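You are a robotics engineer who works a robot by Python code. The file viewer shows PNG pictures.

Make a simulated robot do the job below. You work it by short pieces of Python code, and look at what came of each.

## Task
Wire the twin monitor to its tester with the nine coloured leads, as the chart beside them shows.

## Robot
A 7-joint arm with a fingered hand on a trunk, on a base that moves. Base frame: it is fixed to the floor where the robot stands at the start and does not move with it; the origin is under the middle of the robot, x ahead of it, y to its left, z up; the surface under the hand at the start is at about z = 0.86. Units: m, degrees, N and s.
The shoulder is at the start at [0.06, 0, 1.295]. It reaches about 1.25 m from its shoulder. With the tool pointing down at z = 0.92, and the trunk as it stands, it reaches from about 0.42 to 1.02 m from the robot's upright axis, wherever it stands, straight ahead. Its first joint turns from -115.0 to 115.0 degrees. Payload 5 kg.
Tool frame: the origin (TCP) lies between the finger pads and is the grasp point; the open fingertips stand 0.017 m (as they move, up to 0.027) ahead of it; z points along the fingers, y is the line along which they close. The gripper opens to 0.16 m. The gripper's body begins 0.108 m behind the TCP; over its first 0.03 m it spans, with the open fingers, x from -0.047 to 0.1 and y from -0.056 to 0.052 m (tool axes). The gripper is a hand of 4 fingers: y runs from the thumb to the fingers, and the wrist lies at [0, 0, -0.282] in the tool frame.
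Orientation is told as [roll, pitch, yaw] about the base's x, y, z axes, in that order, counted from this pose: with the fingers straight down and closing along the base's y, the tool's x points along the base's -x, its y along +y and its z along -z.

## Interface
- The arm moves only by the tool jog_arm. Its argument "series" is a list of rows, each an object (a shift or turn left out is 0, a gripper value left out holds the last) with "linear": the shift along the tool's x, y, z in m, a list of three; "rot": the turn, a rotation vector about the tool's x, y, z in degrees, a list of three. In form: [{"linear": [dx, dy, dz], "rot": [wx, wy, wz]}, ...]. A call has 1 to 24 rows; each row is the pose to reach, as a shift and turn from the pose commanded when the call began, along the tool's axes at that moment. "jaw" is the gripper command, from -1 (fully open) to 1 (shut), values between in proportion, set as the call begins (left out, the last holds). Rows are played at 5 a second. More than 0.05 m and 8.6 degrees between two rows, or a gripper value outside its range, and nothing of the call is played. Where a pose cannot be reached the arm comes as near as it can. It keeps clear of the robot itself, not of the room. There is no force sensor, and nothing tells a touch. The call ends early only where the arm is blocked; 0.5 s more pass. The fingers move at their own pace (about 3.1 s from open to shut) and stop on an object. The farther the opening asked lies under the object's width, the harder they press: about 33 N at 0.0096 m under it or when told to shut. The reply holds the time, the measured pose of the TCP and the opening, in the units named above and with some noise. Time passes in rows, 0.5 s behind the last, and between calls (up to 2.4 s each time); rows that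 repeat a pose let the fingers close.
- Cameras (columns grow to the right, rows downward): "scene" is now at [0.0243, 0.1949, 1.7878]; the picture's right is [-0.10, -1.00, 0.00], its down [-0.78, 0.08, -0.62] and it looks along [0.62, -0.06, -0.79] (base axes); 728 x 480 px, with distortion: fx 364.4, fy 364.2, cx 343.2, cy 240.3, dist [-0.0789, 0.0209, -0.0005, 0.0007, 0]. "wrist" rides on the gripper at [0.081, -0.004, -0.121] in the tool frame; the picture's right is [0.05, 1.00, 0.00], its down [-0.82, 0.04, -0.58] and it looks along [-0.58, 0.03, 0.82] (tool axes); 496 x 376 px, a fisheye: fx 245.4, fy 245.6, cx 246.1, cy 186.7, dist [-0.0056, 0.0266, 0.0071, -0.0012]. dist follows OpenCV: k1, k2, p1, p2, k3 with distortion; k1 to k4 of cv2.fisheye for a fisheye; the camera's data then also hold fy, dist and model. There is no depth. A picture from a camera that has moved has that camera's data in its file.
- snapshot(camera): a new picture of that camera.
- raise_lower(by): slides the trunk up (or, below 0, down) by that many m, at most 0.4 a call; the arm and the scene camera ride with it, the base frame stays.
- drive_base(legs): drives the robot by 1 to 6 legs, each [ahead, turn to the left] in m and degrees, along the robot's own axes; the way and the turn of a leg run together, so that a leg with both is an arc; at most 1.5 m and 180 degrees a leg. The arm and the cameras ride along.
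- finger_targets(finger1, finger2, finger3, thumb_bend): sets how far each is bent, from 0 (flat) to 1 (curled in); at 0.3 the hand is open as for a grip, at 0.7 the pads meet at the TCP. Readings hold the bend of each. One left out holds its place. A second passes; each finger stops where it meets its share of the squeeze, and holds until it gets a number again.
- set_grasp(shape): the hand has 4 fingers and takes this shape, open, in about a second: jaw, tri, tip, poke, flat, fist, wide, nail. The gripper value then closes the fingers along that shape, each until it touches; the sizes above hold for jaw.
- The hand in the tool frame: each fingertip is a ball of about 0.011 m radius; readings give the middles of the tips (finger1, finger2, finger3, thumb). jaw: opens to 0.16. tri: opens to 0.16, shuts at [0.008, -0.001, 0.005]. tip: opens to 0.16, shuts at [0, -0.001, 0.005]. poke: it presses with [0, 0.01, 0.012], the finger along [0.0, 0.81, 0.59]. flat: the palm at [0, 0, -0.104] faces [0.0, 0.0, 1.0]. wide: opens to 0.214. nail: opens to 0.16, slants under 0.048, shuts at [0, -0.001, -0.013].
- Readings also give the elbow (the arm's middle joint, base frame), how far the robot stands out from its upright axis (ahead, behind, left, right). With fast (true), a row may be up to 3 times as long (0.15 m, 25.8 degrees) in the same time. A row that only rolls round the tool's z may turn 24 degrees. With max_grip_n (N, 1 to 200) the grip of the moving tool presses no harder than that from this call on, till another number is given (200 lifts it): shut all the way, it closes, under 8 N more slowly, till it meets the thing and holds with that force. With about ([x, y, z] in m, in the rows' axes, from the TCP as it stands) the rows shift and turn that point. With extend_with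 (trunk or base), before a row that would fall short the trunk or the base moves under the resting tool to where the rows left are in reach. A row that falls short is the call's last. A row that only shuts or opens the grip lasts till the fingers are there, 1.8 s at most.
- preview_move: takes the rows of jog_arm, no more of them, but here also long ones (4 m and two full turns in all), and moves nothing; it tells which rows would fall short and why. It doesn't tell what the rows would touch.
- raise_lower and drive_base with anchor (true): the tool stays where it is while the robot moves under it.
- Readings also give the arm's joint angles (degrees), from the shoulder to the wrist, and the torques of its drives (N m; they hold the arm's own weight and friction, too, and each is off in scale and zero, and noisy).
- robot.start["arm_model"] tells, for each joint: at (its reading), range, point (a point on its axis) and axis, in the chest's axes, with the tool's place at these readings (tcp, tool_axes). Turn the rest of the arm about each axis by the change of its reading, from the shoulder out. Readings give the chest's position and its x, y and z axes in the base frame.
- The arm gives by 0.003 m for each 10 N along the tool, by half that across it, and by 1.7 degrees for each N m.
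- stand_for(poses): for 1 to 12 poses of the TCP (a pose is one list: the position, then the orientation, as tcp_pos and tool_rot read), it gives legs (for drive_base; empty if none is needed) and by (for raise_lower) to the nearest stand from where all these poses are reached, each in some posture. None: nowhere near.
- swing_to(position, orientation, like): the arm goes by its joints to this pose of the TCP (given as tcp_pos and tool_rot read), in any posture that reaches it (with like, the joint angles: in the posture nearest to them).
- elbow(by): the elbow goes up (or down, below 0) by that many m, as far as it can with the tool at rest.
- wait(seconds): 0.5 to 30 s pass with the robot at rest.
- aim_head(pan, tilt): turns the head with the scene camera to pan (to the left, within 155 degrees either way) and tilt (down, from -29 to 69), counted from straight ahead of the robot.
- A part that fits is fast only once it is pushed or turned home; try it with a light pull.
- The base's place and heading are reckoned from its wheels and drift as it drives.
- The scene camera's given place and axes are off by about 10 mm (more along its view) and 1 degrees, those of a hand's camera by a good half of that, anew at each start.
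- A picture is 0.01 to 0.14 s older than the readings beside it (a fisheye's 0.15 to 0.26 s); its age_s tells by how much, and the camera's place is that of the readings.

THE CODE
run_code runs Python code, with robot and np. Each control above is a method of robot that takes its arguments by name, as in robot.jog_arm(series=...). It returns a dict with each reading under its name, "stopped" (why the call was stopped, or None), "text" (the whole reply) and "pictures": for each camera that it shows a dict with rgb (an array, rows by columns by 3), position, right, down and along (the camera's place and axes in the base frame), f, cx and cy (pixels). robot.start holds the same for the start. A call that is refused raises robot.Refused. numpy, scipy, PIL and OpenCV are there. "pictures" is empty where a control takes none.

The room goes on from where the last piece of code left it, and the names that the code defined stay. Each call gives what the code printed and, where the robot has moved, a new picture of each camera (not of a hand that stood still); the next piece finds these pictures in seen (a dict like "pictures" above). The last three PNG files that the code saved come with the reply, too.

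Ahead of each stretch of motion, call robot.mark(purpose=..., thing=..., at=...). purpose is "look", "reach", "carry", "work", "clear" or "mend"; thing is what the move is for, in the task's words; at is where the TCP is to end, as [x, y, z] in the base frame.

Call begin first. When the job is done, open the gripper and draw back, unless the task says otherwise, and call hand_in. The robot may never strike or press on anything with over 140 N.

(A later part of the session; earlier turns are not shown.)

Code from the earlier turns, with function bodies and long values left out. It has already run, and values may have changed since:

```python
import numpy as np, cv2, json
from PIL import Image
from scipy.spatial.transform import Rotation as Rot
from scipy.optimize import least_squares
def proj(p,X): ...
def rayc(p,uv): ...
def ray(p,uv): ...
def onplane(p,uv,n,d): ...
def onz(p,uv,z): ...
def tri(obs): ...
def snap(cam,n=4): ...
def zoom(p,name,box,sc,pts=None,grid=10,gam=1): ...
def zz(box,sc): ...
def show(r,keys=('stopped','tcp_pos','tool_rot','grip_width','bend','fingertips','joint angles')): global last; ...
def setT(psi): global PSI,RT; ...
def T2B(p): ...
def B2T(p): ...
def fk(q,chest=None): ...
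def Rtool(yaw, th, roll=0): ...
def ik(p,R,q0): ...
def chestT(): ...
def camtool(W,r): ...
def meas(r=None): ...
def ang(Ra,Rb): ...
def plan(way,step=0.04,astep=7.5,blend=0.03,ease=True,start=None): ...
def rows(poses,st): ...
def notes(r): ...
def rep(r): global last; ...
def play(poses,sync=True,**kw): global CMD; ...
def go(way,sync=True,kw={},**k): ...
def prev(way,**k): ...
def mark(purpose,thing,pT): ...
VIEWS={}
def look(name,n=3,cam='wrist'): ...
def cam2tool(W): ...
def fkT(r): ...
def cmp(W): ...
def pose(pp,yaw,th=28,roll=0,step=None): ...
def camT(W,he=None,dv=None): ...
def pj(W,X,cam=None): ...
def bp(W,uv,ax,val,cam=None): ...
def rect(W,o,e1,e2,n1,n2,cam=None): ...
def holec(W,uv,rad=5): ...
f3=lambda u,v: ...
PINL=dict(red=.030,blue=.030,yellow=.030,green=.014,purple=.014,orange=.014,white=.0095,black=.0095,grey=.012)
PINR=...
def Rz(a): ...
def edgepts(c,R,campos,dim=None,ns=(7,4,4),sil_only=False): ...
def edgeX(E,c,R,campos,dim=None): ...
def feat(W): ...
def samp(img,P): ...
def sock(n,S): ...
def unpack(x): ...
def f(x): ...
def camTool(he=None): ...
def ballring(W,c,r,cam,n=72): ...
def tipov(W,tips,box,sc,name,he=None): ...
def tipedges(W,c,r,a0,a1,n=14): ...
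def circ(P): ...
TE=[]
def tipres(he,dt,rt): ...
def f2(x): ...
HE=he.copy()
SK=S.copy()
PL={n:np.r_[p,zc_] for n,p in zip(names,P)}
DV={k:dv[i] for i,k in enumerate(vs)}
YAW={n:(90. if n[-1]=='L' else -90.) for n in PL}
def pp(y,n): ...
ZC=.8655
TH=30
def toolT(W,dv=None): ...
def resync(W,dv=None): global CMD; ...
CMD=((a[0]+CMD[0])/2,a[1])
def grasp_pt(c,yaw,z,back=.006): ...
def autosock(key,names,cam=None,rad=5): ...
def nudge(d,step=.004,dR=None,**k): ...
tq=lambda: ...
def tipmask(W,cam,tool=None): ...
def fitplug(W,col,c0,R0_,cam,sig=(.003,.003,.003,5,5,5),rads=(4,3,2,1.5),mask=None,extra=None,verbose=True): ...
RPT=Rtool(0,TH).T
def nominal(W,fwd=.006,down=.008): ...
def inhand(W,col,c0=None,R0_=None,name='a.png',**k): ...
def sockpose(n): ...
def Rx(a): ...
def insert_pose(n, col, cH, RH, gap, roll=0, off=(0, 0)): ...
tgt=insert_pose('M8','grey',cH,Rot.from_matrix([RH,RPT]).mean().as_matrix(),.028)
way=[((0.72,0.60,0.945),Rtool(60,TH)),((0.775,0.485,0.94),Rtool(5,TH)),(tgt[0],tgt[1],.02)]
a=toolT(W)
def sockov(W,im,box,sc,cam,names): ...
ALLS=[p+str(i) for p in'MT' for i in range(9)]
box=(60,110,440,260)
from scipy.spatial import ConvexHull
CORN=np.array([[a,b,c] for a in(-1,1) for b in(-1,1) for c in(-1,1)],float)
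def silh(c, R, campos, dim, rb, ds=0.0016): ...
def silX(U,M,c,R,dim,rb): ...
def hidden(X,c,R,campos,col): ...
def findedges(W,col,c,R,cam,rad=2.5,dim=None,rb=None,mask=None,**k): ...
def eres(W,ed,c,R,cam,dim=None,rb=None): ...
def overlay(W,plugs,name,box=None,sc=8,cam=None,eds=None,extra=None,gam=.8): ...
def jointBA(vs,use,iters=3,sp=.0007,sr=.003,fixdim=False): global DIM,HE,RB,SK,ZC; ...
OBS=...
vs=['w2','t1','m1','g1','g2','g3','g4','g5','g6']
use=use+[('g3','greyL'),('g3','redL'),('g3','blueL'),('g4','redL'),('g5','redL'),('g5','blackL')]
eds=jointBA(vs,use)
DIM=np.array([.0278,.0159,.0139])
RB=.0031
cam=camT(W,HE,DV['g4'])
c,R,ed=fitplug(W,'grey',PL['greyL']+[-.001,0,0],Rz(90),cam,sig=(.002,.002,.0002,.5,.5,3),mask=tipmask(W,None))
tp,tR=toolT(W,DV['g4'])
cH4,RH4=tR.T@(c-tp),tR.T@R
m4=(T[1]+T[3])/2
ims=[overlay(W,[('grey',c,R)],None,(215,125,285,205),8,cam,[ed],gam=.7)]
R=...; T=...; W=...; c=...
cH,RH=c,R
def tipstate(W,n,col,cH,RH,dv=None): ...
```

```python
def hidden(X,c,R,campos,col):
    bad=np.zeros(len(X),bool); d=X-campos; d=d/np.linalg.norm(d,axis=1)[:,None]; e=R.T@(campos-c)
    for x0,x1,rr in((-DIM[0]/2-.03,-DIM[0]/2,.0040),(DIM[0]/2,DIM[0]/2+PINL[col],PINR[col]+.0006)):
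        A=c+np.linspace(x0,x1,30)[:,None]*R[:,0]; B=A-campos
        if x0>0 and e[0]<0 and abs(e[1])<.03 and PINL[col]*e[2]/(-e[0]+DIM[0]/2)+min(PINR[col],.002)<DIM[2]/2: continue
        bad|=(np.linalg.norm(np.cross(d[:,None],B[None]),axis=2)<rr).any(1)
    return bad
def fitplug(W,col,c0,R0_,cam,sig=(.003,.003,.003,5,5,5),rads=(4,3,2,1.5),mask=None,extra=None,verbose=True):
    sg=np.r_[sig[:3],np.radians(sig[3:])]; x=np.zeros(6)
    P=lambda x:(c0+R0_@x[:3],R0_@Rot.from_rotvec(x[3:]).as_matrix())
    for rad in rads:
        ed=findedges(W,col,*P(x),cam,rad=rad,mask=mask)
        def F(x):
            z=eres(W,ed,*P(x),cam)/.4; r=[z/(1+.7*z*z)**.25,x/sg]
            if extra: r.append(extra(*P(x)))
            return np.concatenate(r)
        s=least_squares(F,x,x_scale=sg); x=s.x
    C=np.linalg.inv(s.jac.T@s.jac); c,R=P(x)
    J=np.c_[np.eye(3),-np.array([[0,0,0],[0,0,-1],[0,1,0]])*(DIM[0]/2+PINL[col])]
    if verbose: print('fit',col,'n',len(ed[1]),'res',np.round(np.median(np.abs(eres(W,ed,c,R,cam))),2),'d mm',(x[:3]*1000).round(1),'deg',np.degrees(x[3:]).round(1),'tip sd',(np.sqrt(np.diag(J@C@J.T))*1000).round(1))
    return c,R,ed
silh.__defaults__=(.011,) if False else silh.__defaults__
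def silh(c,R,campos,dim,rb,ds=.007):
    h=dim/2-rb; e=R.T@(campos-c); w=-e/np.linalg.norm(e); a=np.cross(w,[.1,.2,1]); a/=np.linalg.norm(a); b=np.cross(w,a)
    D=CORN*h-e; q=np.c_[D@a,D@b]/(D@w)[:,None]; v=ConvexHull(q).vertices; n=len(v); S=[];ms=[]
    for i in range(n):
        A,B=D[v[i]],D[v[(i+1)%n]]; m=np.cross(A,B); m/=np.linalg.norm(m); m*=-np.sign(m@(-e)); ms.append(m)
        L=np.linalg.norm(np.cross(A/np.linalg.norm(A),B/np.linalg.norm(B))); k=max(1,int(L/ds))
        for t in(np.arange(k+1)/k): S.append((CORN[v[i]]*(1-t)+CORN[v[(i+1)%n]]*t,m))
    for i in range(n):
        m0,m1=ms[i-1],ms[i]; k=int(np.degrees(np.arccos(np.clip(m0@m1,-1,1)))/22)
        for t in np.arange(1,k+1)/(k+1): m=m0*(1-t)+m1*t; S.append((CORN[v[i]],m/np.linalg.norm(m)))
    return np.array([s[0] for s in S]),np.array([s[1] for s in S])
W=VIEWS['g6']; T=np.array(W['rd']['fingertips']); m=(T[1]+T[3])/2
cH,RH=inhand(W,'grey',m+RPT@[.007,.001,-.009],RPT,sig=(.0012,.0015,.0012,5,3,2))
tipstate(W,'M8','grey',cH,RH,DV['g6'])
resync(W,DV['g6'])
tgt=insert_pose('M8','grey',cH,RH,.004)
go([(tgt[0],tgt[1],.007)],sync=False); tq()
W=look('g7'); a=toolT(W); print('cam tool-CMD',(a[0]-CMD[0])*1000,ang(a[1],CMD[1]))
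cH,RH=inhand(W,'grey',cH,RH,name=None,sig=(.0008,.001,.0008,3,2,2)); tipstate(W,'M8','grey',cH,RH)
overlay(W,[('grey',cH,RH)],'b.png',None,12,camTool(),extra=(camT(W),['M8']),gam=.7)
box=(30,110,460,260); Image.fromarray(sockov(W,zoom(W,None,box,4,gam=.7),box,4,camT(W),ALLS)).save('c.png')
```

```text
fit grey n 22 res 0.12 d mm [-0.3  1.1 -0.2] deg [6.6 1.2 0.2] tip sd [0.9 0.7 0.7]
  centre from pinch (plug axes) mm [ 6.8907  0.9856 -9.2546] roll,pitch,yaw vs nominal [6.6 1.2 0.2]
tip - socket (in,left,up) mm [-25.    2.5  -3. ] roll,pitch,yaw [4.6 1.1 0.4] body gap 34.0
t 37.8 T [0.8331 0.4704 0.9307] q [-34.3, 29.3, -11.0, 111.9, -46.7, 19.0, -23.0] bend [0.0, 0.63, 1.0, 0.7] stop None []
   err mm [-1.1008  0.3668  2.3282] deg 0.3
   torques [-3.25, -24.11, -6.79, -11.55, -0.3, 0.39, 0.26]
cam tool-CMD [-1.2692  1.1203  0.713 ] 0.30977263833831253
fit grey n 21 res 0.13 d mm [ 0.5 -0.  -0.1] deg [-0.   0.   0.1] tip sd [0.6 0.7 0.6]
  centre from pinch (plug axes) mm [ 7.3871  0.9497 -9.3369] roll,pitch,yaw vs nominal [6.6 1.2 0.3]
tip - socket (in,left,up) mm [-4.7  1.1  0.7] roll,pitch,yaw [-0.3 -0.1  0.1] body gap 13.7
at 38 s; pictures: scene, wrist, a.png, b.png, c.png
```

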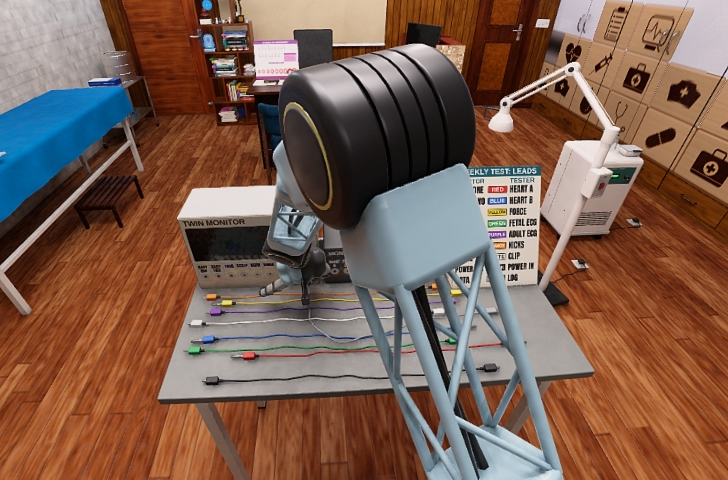

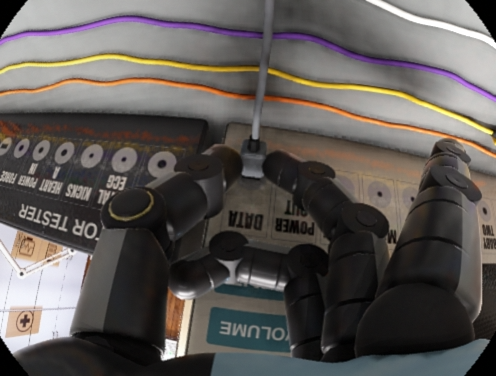

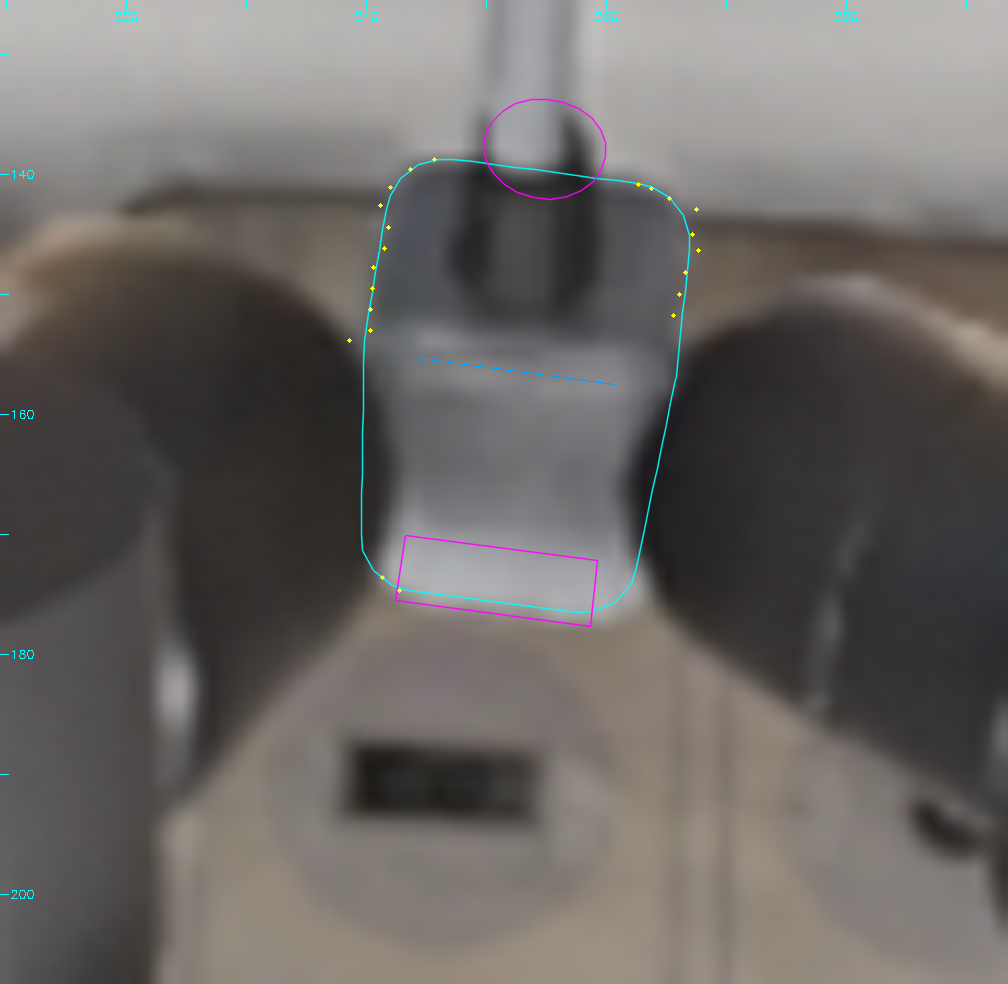

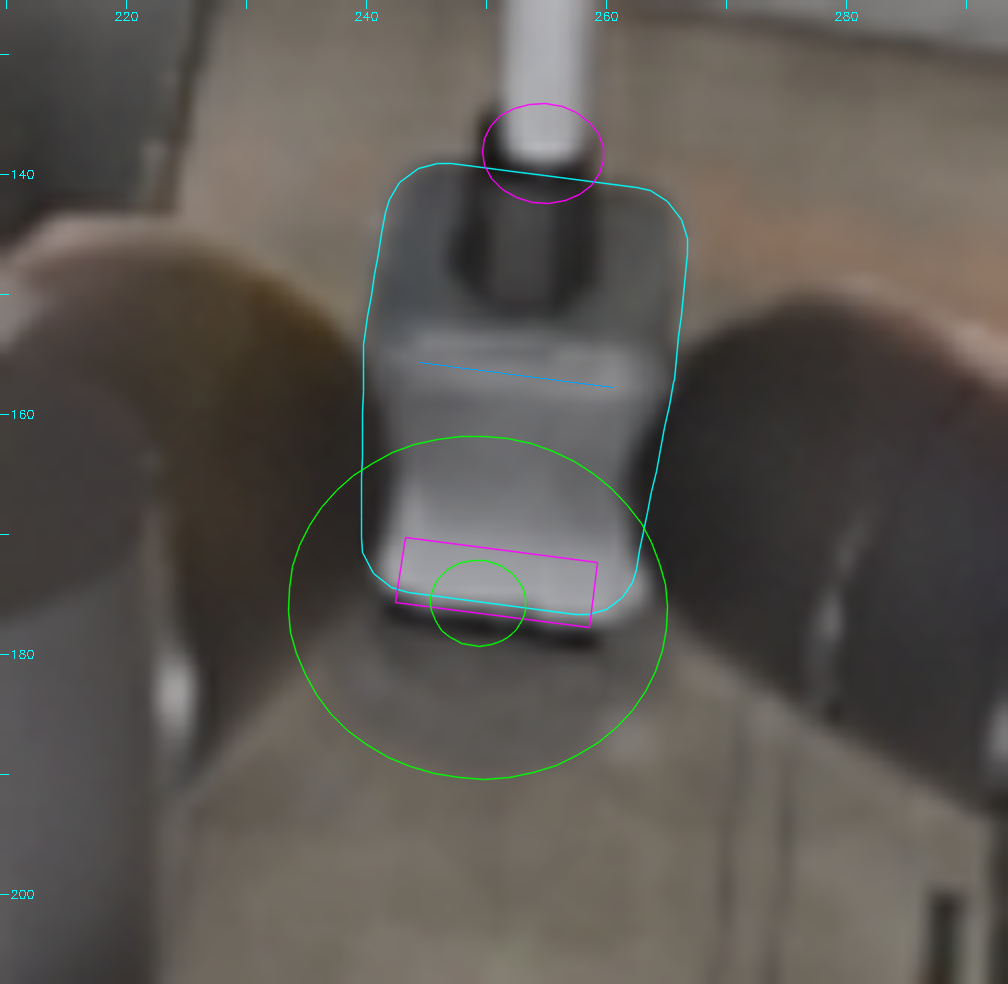

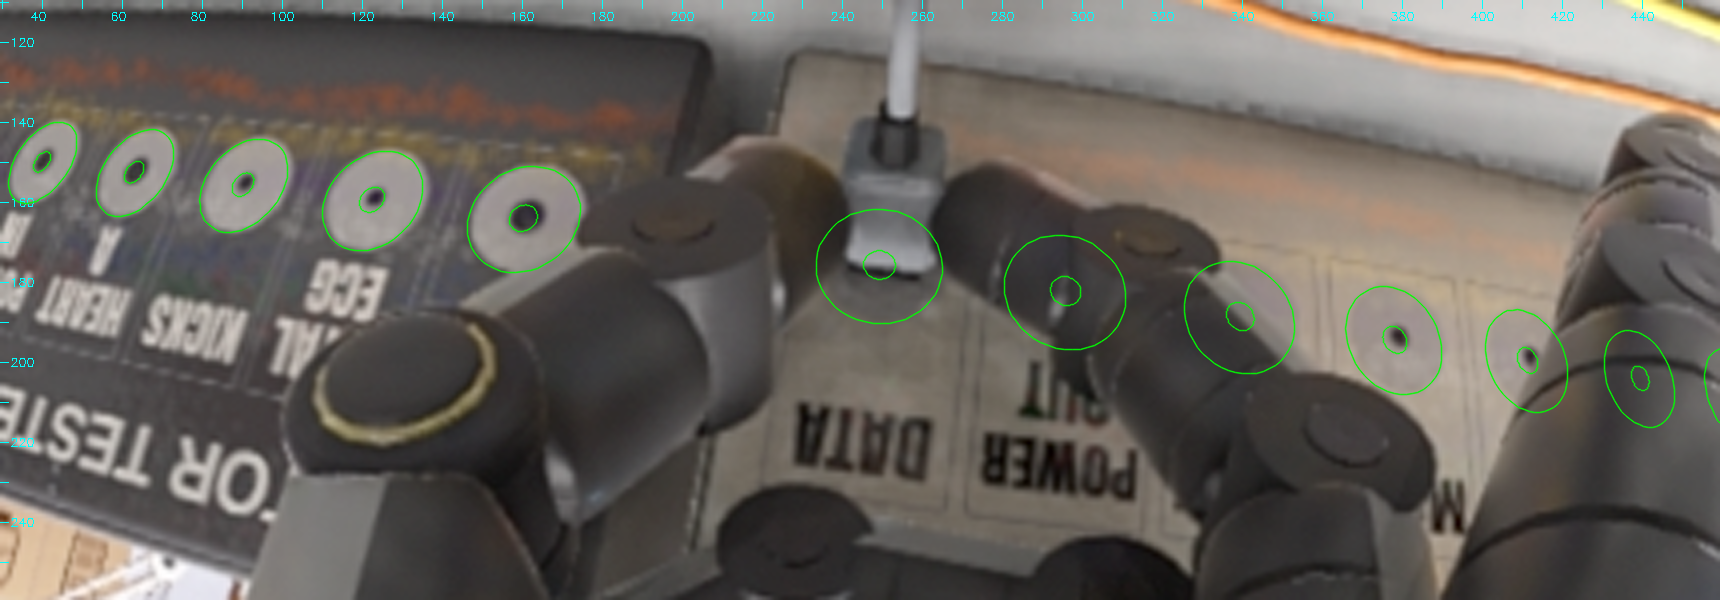

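```python
def hidden(X,c,R,campos,col):
    bad=np.zeros(len(X),bool); d=X-campos; d=d/np.linalg.norm(d,axis=1)[:,None]; e=R.T@(campos-c)
    for x0,x1,rr in((-DIM[0]/2-.03,-DIM[0]/2,.0040),(DIM[0]/2,DIM[0]/2+PINL[col],PINR[col]+.0006)):
        A=c+np.linspace(x0,x1,30)[:,None]*R[:,0]; B=A-campos
        if x0>0 and col=='grey' and e[0]<0 and abs(e[1])<.03 and e[2]/-e[0]<.75: continue
        bad|=(np.linalg.norm(np.cross(d[:,None],B[None]),axis=2)<rr).any(1)
    return bad
def handmask(W):
    # dark, low-chroma finger areas grown a little; used only to skip covered sockets
    T=W['rd']['fingertips']; m=np.zeros((376,496),np.uint8); ct=camTool()
    def cap(a,b,r):
        for k in np.linspace(0,1,8): cv2.fillPoly(m,[ballring(W,np.array(a)*(1-k)+np.array(b)*k,r,ct,24).round().astype(np.int32)],1)
    f=np.array(T[1]); t=np.array(T[3])
    fd=np.array([0,f[1]+.020,-.011]); fp=np.array([0,(f[1]-.0275)*.4+.0605,-.050]); td=np.array([0,t[1]-.013,-.0155]); tp=np.array([0,(t[1]+.029)*.3-.0632,-.051])
    cap(f,fd,.0125);cap(fd,fp,.014);cap(fp,[0,.045,-.105],.015);cap(t,td,.014);cap(td,tp,.0165);cap(tp,[0,-.045,-.105],.018)
    cap([.03,.124,-.015],[.03,.0826,-.062],.013);cap([.03,.0826,-.062],[.03,.045,-.105],.016)
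    cap([-.03,-.025,-.053],[-.03,-.005,-.0386],.014);cap([-.03,-.005,-.0386],[-.03,.036,-.048],.014);cap([-.03,.036,-.048],[-.03,.045,-.105],.014)
    return m
FILLED=set()
def holefit(W,n,cam):
    # dark centre of the printed socket, found in a patch rectified onto the panel
    s,R=sockpose(n); px=.0003; N=61; o=s+R@[0,px*30,px*30]
    g=rect(W,o,-R[:,1]*px,-R[:,2]*px,N,N,cam).astype(float).mean(2); yy,xx=np.mgrid[:N,:N]; usb=n in('M8','T6')
    k=cv2.GaussianBlur(g,(0,0),3); k[np.hypot(xx-30,yy-30)>11]=999; iy,ix=np.unravel_index(k.argmin(),k.shape); c=np.array([ix,iy],float) if not usb else np.array([30.,30])
    for it in range(4):
        d=np.hypot((xx-c[0])/(1.7 if usb else 1),yy-c[1]); ring=g[(d>17)&(d<21)]; bg=np.median(ring); lo=g[d<10].min()
        w=np.clip((bg-g)/(bg-lo+1e-6)-.3,0,.5)*(d<17)
        if w.sum()==0: return None
        c=np.array([(w*xx).sum(),(w*yy).sum()])/w.sum()
    if bg-lo<20 or np.percentile(np.abs(ring-bg),95)>.33*(bg-lo): return None
    return pj(W,o-R[:,1]*px*c[0]-R[:,2]*px*c[1],cam)[0]
def locate(key,skip=(),verbose=True,near=None):
    W=VIEWS[key]; cam=camT(W); m=handmask(W); ob=[]
    for n in ALLS:
        if n in FILLED or n in skip: continue
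        s=sockpose(n)[0]; uv=pj(W,s,cam)[0]; d=s-cam[0]
        if not(8<uv[0]<488 and 8<uv[1]<368) or m[int(uv[1]),int(uv[0])] or d[0]/np.linalg.norm(d)<.5: continue
        q=holefit(W,n,cam)
        if q is not None and np.linalg.norm(q-uv)<4.5: ob.append((n,q))
    def F(dv):
        c=camT(W,HE,dv); r=[dv[:3]/.0007,dv[3:]/.003]
        for n,q in ob: z=(pj(W,sockpose(n)[0],c)[0]-q)/.25; r.append(z/(1+.5*z*z)**.25)
        return np.concatenate(r)
    s=least_squares(F,np.zeros(6),x_scale=.001); DV[key]=s.x
    if verbose: print('locate',[n for n,_ in ob],'dv',(s.x*1000).round(1),'res px',round(np.abs(s.fun[6:]).mean()*.25,2) if ob else None)
    W['ob']=ob; return s.x
W=VIEWS['g7']; dv=locate('g7',skip=['M8'])
T=np.array(W['rd']['fingertips']); m=(T[1]+T[3])/2
cH,RH=inhand(W,'grey',m+RPT@[.007,.001,-.009],RPT@Rx(6),sig=(.0012,.0015,.0012,5,3,3),name=None)
tipstate(W,'M8','grey',cH,RH,dv)
overlay(W,[('grey',cH,RH)],'b.png',None,12,camTool(),[findedges(W,'grey',cH,RH,camTool(),1.5,mask=tipmask(W,None))],extra=(camT(W,HE,dv),['M8']),gam=.7)
```

```text
locate ['M5', 'T0', 'T1', 'T2', 'T3', 'T4', 'T5'] dv [ 0.3 -0.9  0.3  0.8 -1.3 -0.5] res px 0.05
fit grey n 32 res 0.17 d mm [ 0.9  1.2 -0.6] deg [ 1.6 -0.9  1.8] tip sd [0.9 0.5 0.4]
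  centre from pinch (plug axes) mm [ 7.7604  0.737  -9.8234] roll,pitch,yaw vs nominal [ 7.6 -1.1  1.7]
tip - socket (in,left,up) mm [-3.7  1.   1.9] roll,pitch,yaw [ 0.8 -2.3  1.7] body gap 12.7
at 38 s; pictures: b.png
```

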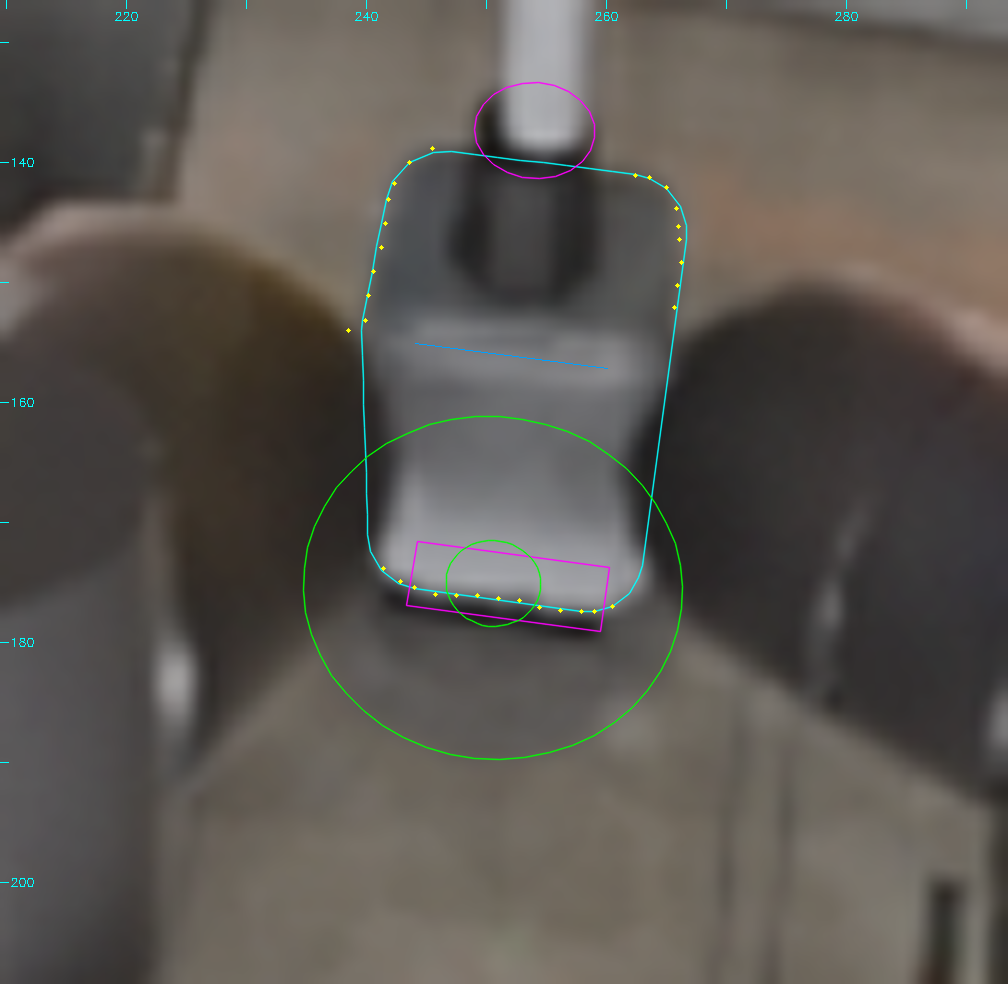

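```python
W=VIEWS['w2']; cam=camT(W,HE,DV['w2']); ims=[]
for n in('greyR','whiteR','blackR'):
    PL[n][2]=ZC; c,R,ed=fitplug(W,n[:-1],PL[n]+[.003,0,0],Rz(-90),cam,sig=(.004,.004,.0001,.2,.2,3),rads=(3,2,1.5)); PL[n]=c; YAW[n]=np.degrees(np.arctan2(R[1,0],R[0,0]))
def topview(W,cam,c,yaw,half=(.05,.02),px=.0001):
    R=Rz(yaw); n1,n2=int(2*half[0]/px),int(2*half[1]/px); im=rect(W,c-R[:,0]*(half[0]-.015)+R[:,1]*half[1],R[:,0]*px,-R[:,1]*px,n1,n2,cam).copy()
    for x in np.arange(0,.036,.005): u=int((half[0]-.015+.014+x)/px); cv2.line(im,(u,0),(u,40 if round(x*1000)%10==0 else 20),(0,255,255),1)
    u=int((half[0]-.015-.014)/px); cv2.line(im,(u,0),(u,40),(0,255,255),1)
    return im
ims=[topview(W,cam,PL[n],YAW[n],(.045,.014)) for n in('greyR','whiteR','blackR','greenR','redR')]
W=VIEWS['t1']; cam=camT(W,HE,DV['t1'])
for n in('greyR','whiteR'): pass
ims2=[topview(W,cam,PL[n],YAW[n],(.045,.014)) for n in('greyR','whiteR','orangeR','purpleR','yellowR')]
Image.fromarray(np.hstack([np.vstack(ims),np.vstack(ims2)])).save('a.png')
```

```text
fit grey n 16 res 0.08 d mm [-0.9  1.3  0. ] deg [-0.  0.  2.] tip sd [0.4 0.6 0.1]
fit white n 30 res 0.28 d mm [-1.1 -3.  -0. ] deg [ 0.   0.  -3.8] tip sd [0.4 0.6 0.1]
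fit black n 37 res 0.17 d mm [-3.7 -3.8 -0. ] deg [-0.  -0.  -0.9] tip sd [0.2 0.4 0.1]
at 38 s; pictures: a.png
```

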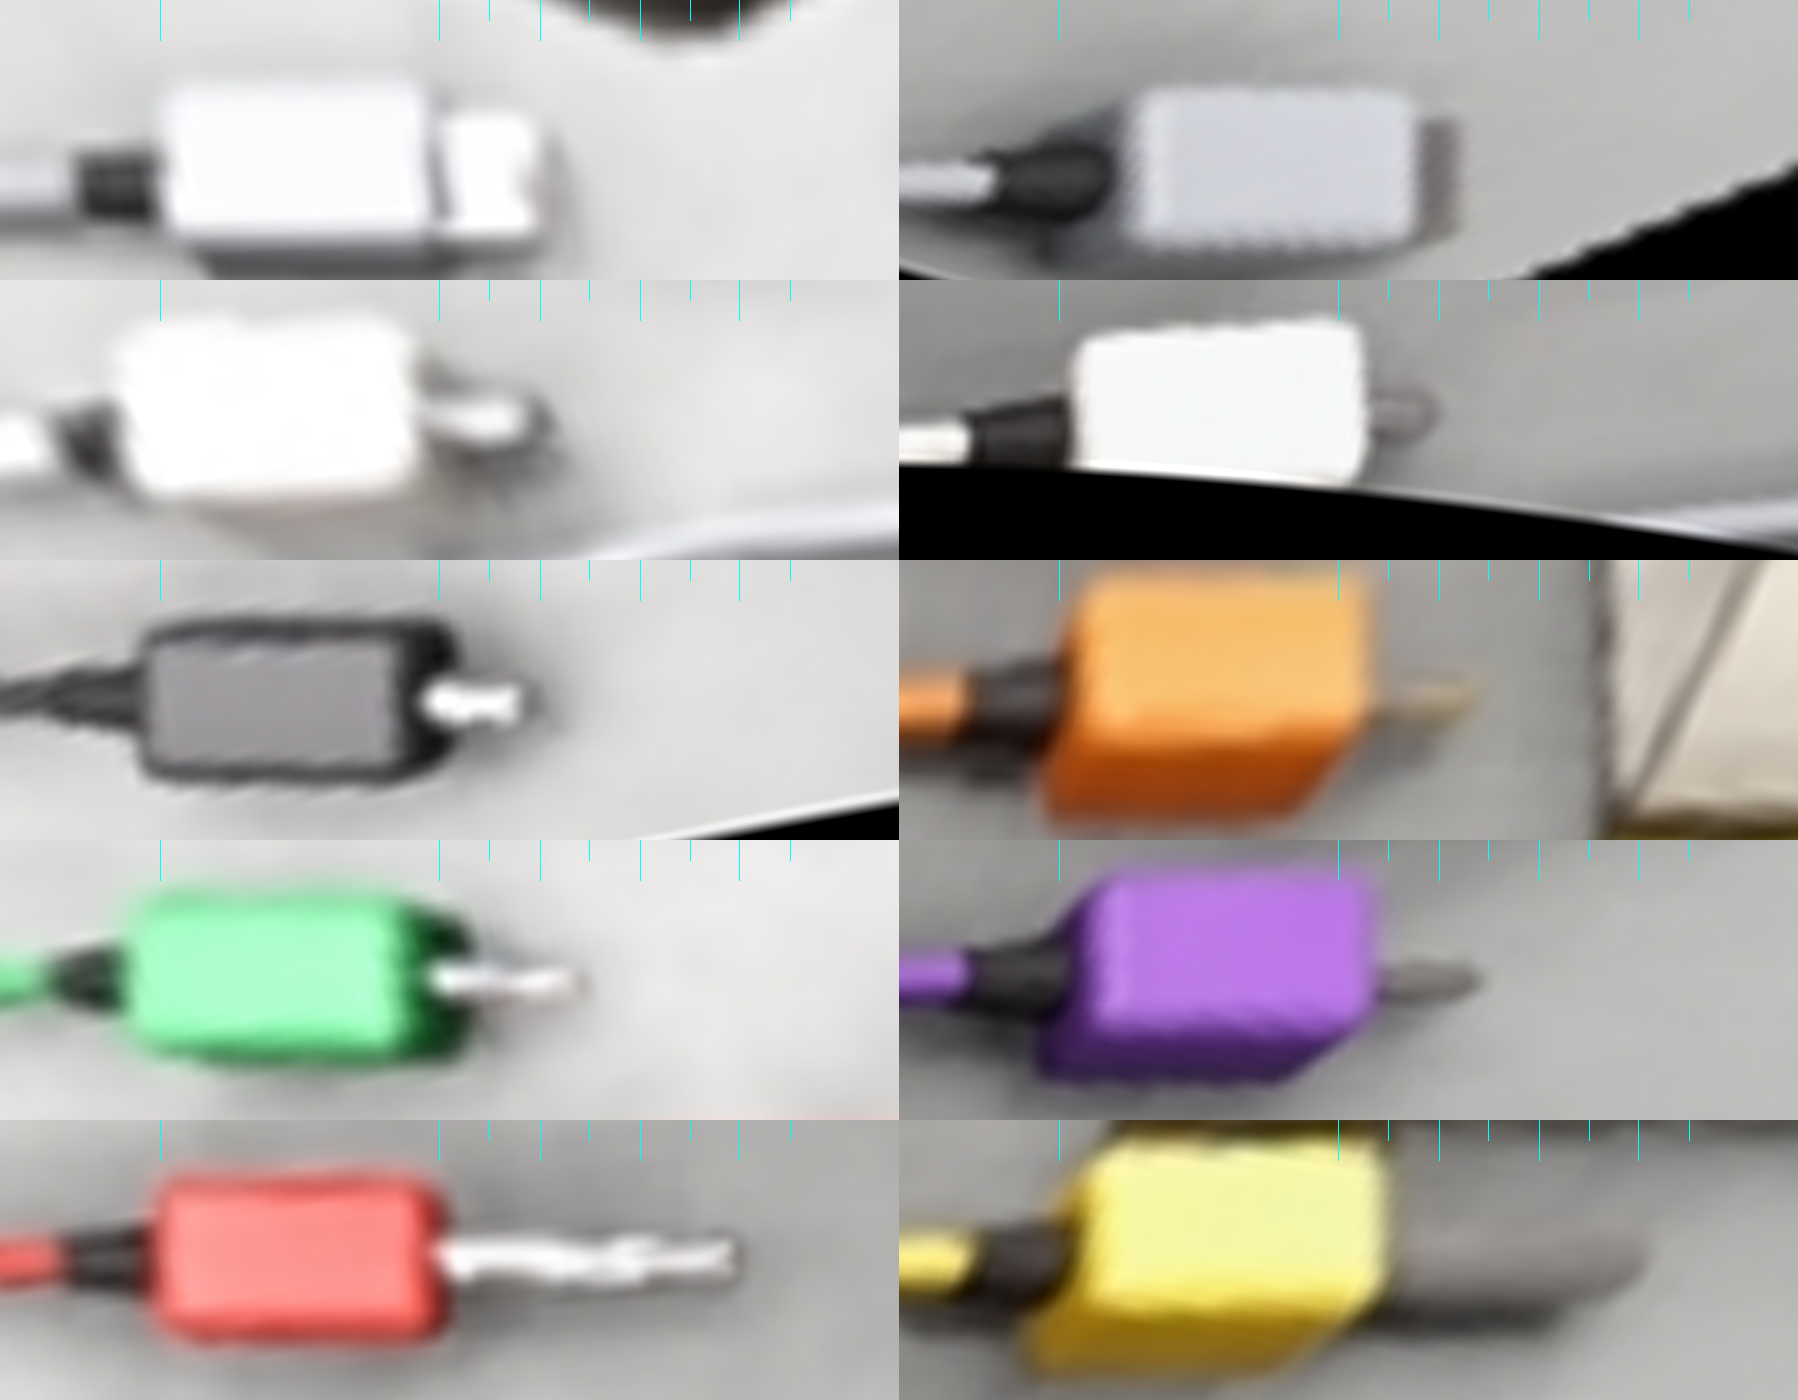

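```python
def force(r0,r1=None):
    r1=r1 or last; q=np.array(r1['joint angles']); p,R,_=fk(q); J=np.zeros((3,7))
    for i in range(7): dq=q.copy(); dq[i]+=.01; J[:,i]=(fk(dq)[0]-p)/np.radians(.01)
    dt=np.array(r1['joint torques'])-np.array(r0['joint torques']); w=1/np.array([1.5,1.5,1.5,1,.3,.3,.3])
    F=-np.linalg.lstsq(J.T*w[:,None],dt*w,rcond=None)[0]; F=RT.T@np.array(r1['chest axes']).T@F
    print('   force on hand (u,v,z) N',F.round(1)); return F
force(VIEWS['g2']['rd'],VIEWS['g4']['rd'])
base=last
mark('work','grey lead, left plug into DATA',CMD[0]+[.014,-.001,-.0015])
go([(CMD[0]+[.001,-.001,-.0016],CMD[1],.002),(CMD[0]+[.0085,-.001,-.0016],CMD[1],.003)],sync=False,ease=False); force(base)
def check(key,n,col,name='a.png',sig=(.0012,.001,.001,4,4,3)):
    global cH,RH
    W=look(key); dv=locate(key,skip=[n]); a=toolT(W,dv); print('tool-CMD',((a[0]-CMD[0])*1000).round(1),round(ang(a[1],CMD[1]),2),'tips',W['rd']['fingertips'][1],W['rd']['fingertips'][3])
    cH,RH=inhand(W,col,cH,RH,sig=sig,name=None); d,e=tipstate(W,n,col,cH,RH,dv)
    overlay(W,[(col,cH,RH)],name,None,11,camTool(),[findedges(W,col,cH,RH,camTool(),1.5,mask=tipmask(W,None))],extra=(camT(W,HE,dv),[n]),gam=.7); return d,e
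d,e=check('g8','M8','grey')
```

```text
force on hand (u,v,z) N [4.2 4.4 7.7]
t 38.8 T [0.8405 0.4687 0.9279] q [-33.3, 30.0, -10.4, 110.8, -46.1, 19.1, -24.0] bend [0.0, 0.67, 1.0, 0.7] stop None []
   err mm [-2.2522 -0.3353  1.1282] deg 0.33
   force on hand (u,v,z) N [-1.9 -0.3 -0.9]
locate ['M5', 'T0', 'T1', 'T2', 'T3', 'T4', 'T5'] dv [-1.1  0.1  1.  -1.  -1.3 -0.5] res px 0.05
tool-CMD [-2.2  0.2  1.4] 0.29 tips [-0.0002, 0.0178, 0.0063] [0.0007, -0.0053, 0.0064]
fit grey n 14 res 0.34 d mm [-2.1 -1.3 -1. ] deg [ 1.5 -1.   2.7] tip sd [0.9 1.  1.9]
  centre from pinch (plug axes) mm [  6.8155  -1.3881 -12.8415] roll,pitch,yaw vs nominal [ 9.  -2.4  4.2]
tip - socket (in,left,up) mm [ 1.5 -0.2 -0.2] roll,pitch,yaw [ 2.1 -3.3  4.4] body gap 7.5
at 39 s; pictures: scene, wrist, a.png
```

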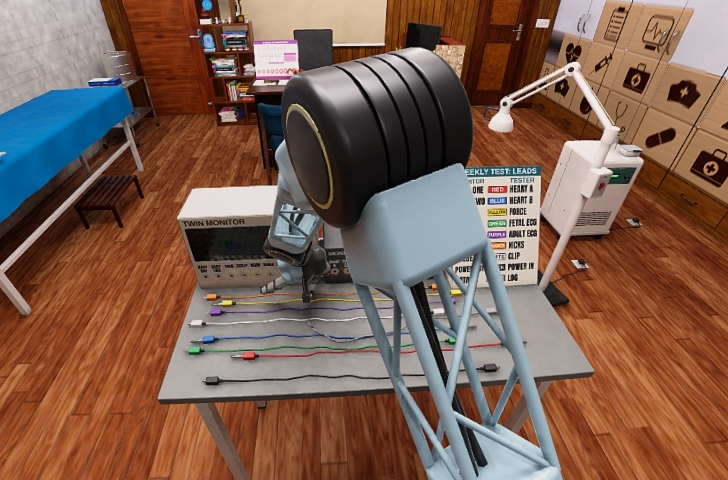

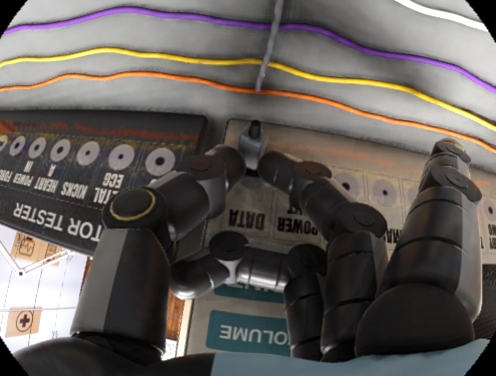

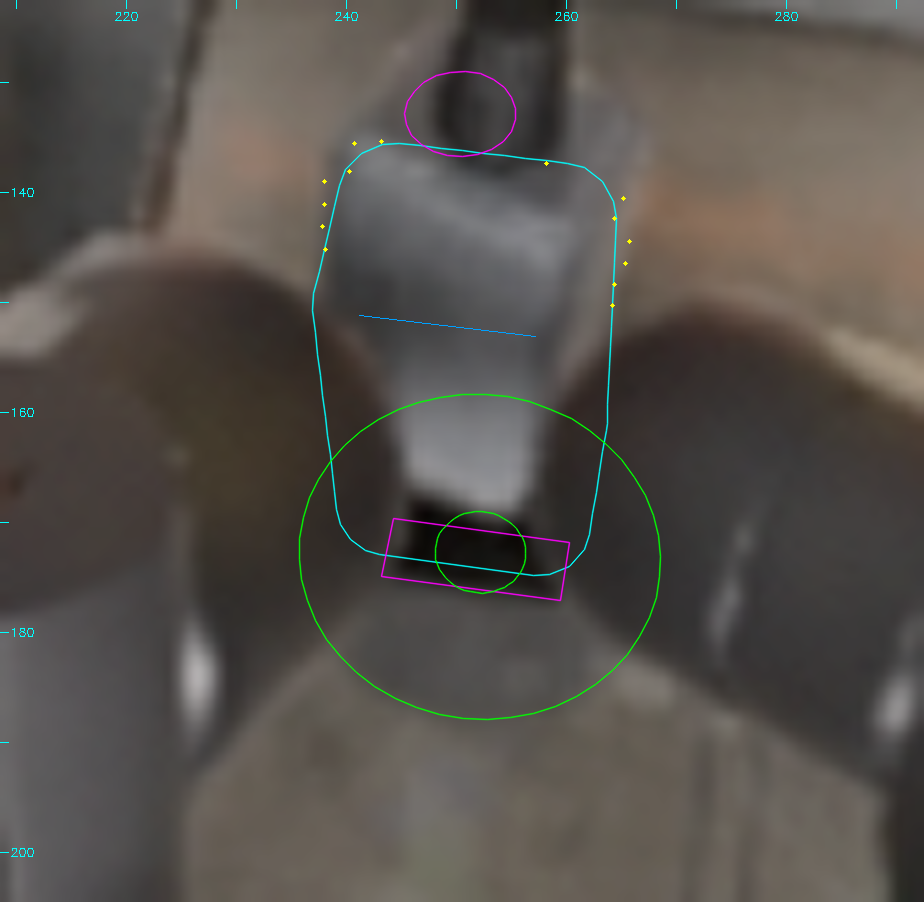

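```python
W=look('g9'); S=snap('scene',2)
zoom(W,'a.png',(100,0,400,220),5,gam=.7); zoom(S,'b.png',(175,250,455,400),5)
```

```text
at 39 s; pictures: a.png, b.png
```

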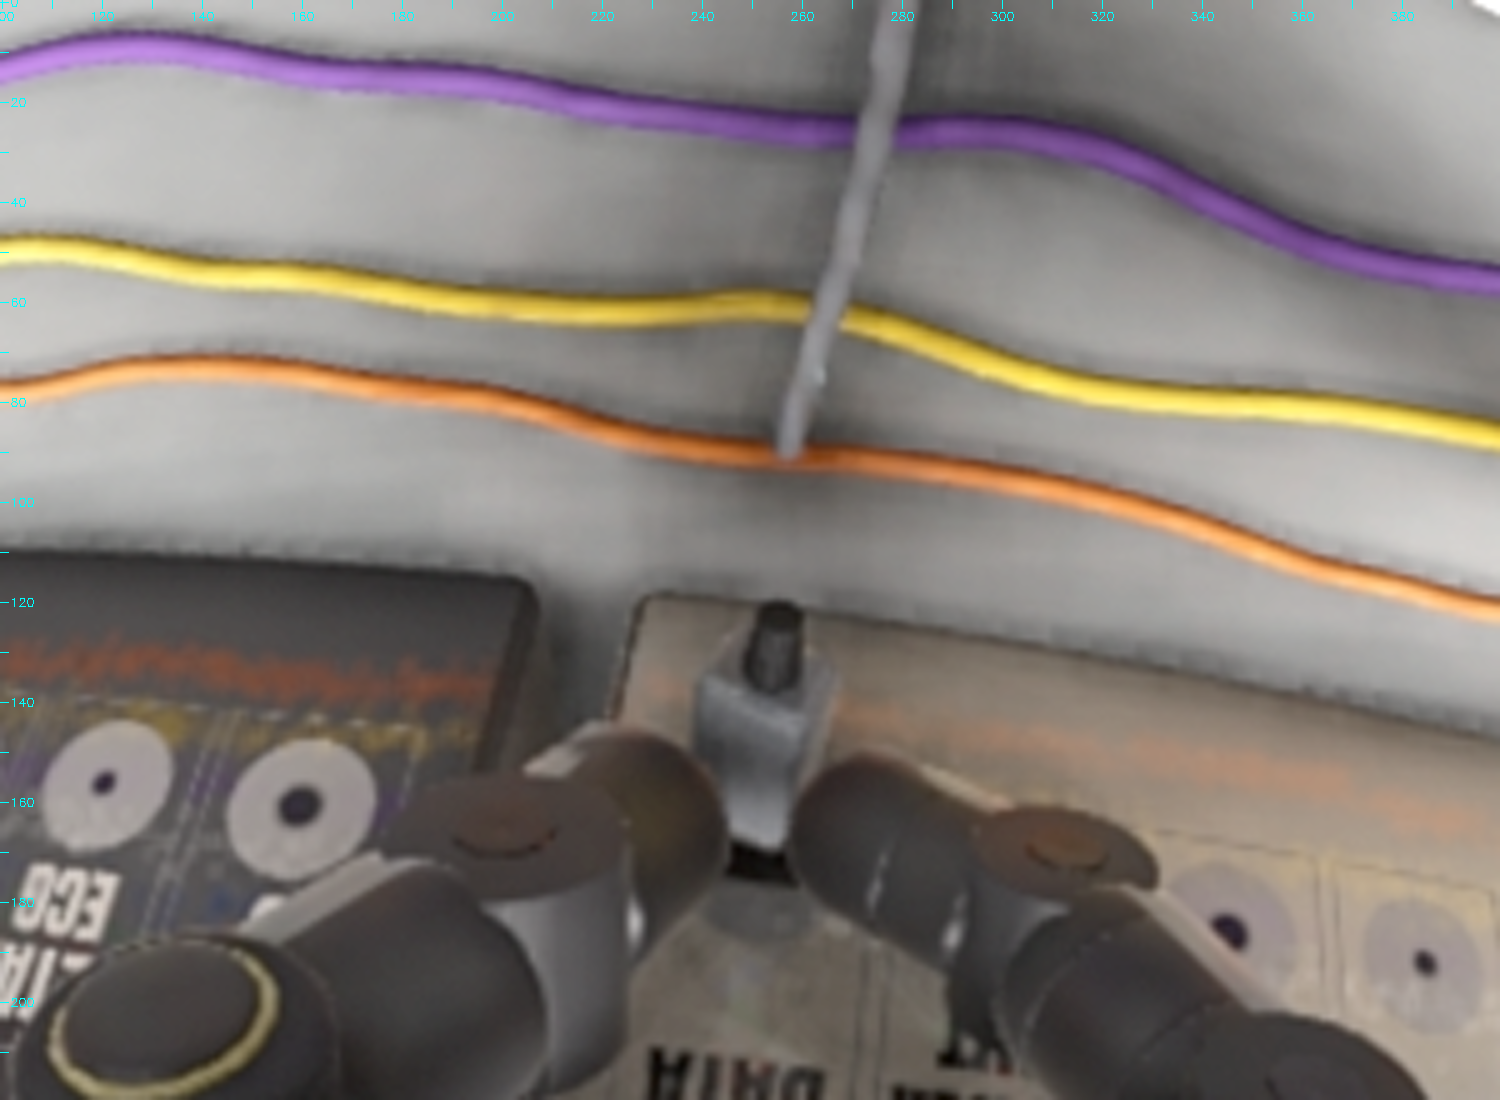

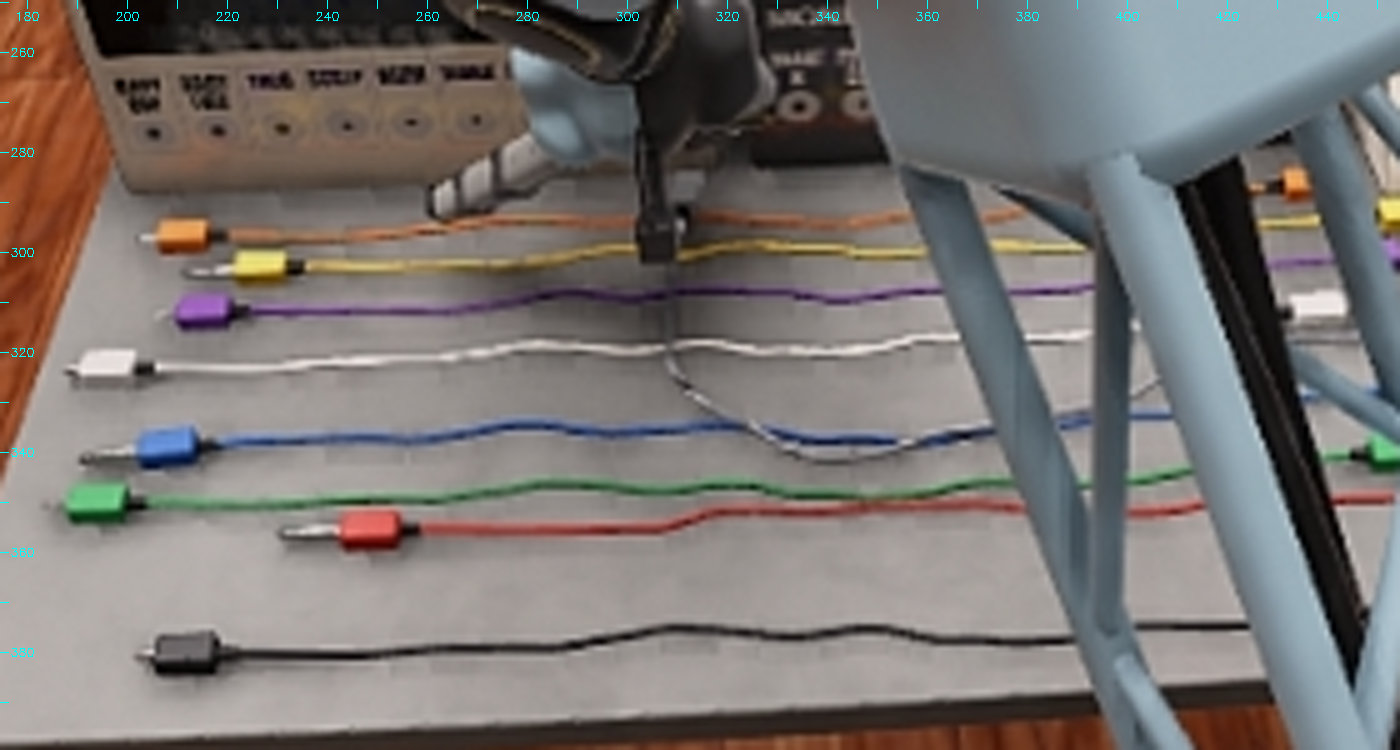

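```python
r=robot.wait(seconds=0.5); rep(r); print(r['fingertips'])
W=look('g9'); S=snap('scene',2)
zoom(W,'a.png',(100,0,400,220),5,gam=.7); zoom(S,'b.png',(175,250,455,400),5)
```

```text
t 39.3 T [0.8404 0.4687 0.9283] q [-33.3, 30.0, -10.5, 110.8, -46.2, 19.1, -24.0] bend [0.0, 0.67, 1.0, 0.35] stop None []
[[0.0292, 0.1243, -0.0153], [-0.0002, 0.0178, 0.0063], [-0.0294, -0.0252, -0.0527], [-0.0005, -0.0054, 0.0058]]
at 39 s; pictures: scene, wrist, a.png, b.png
```

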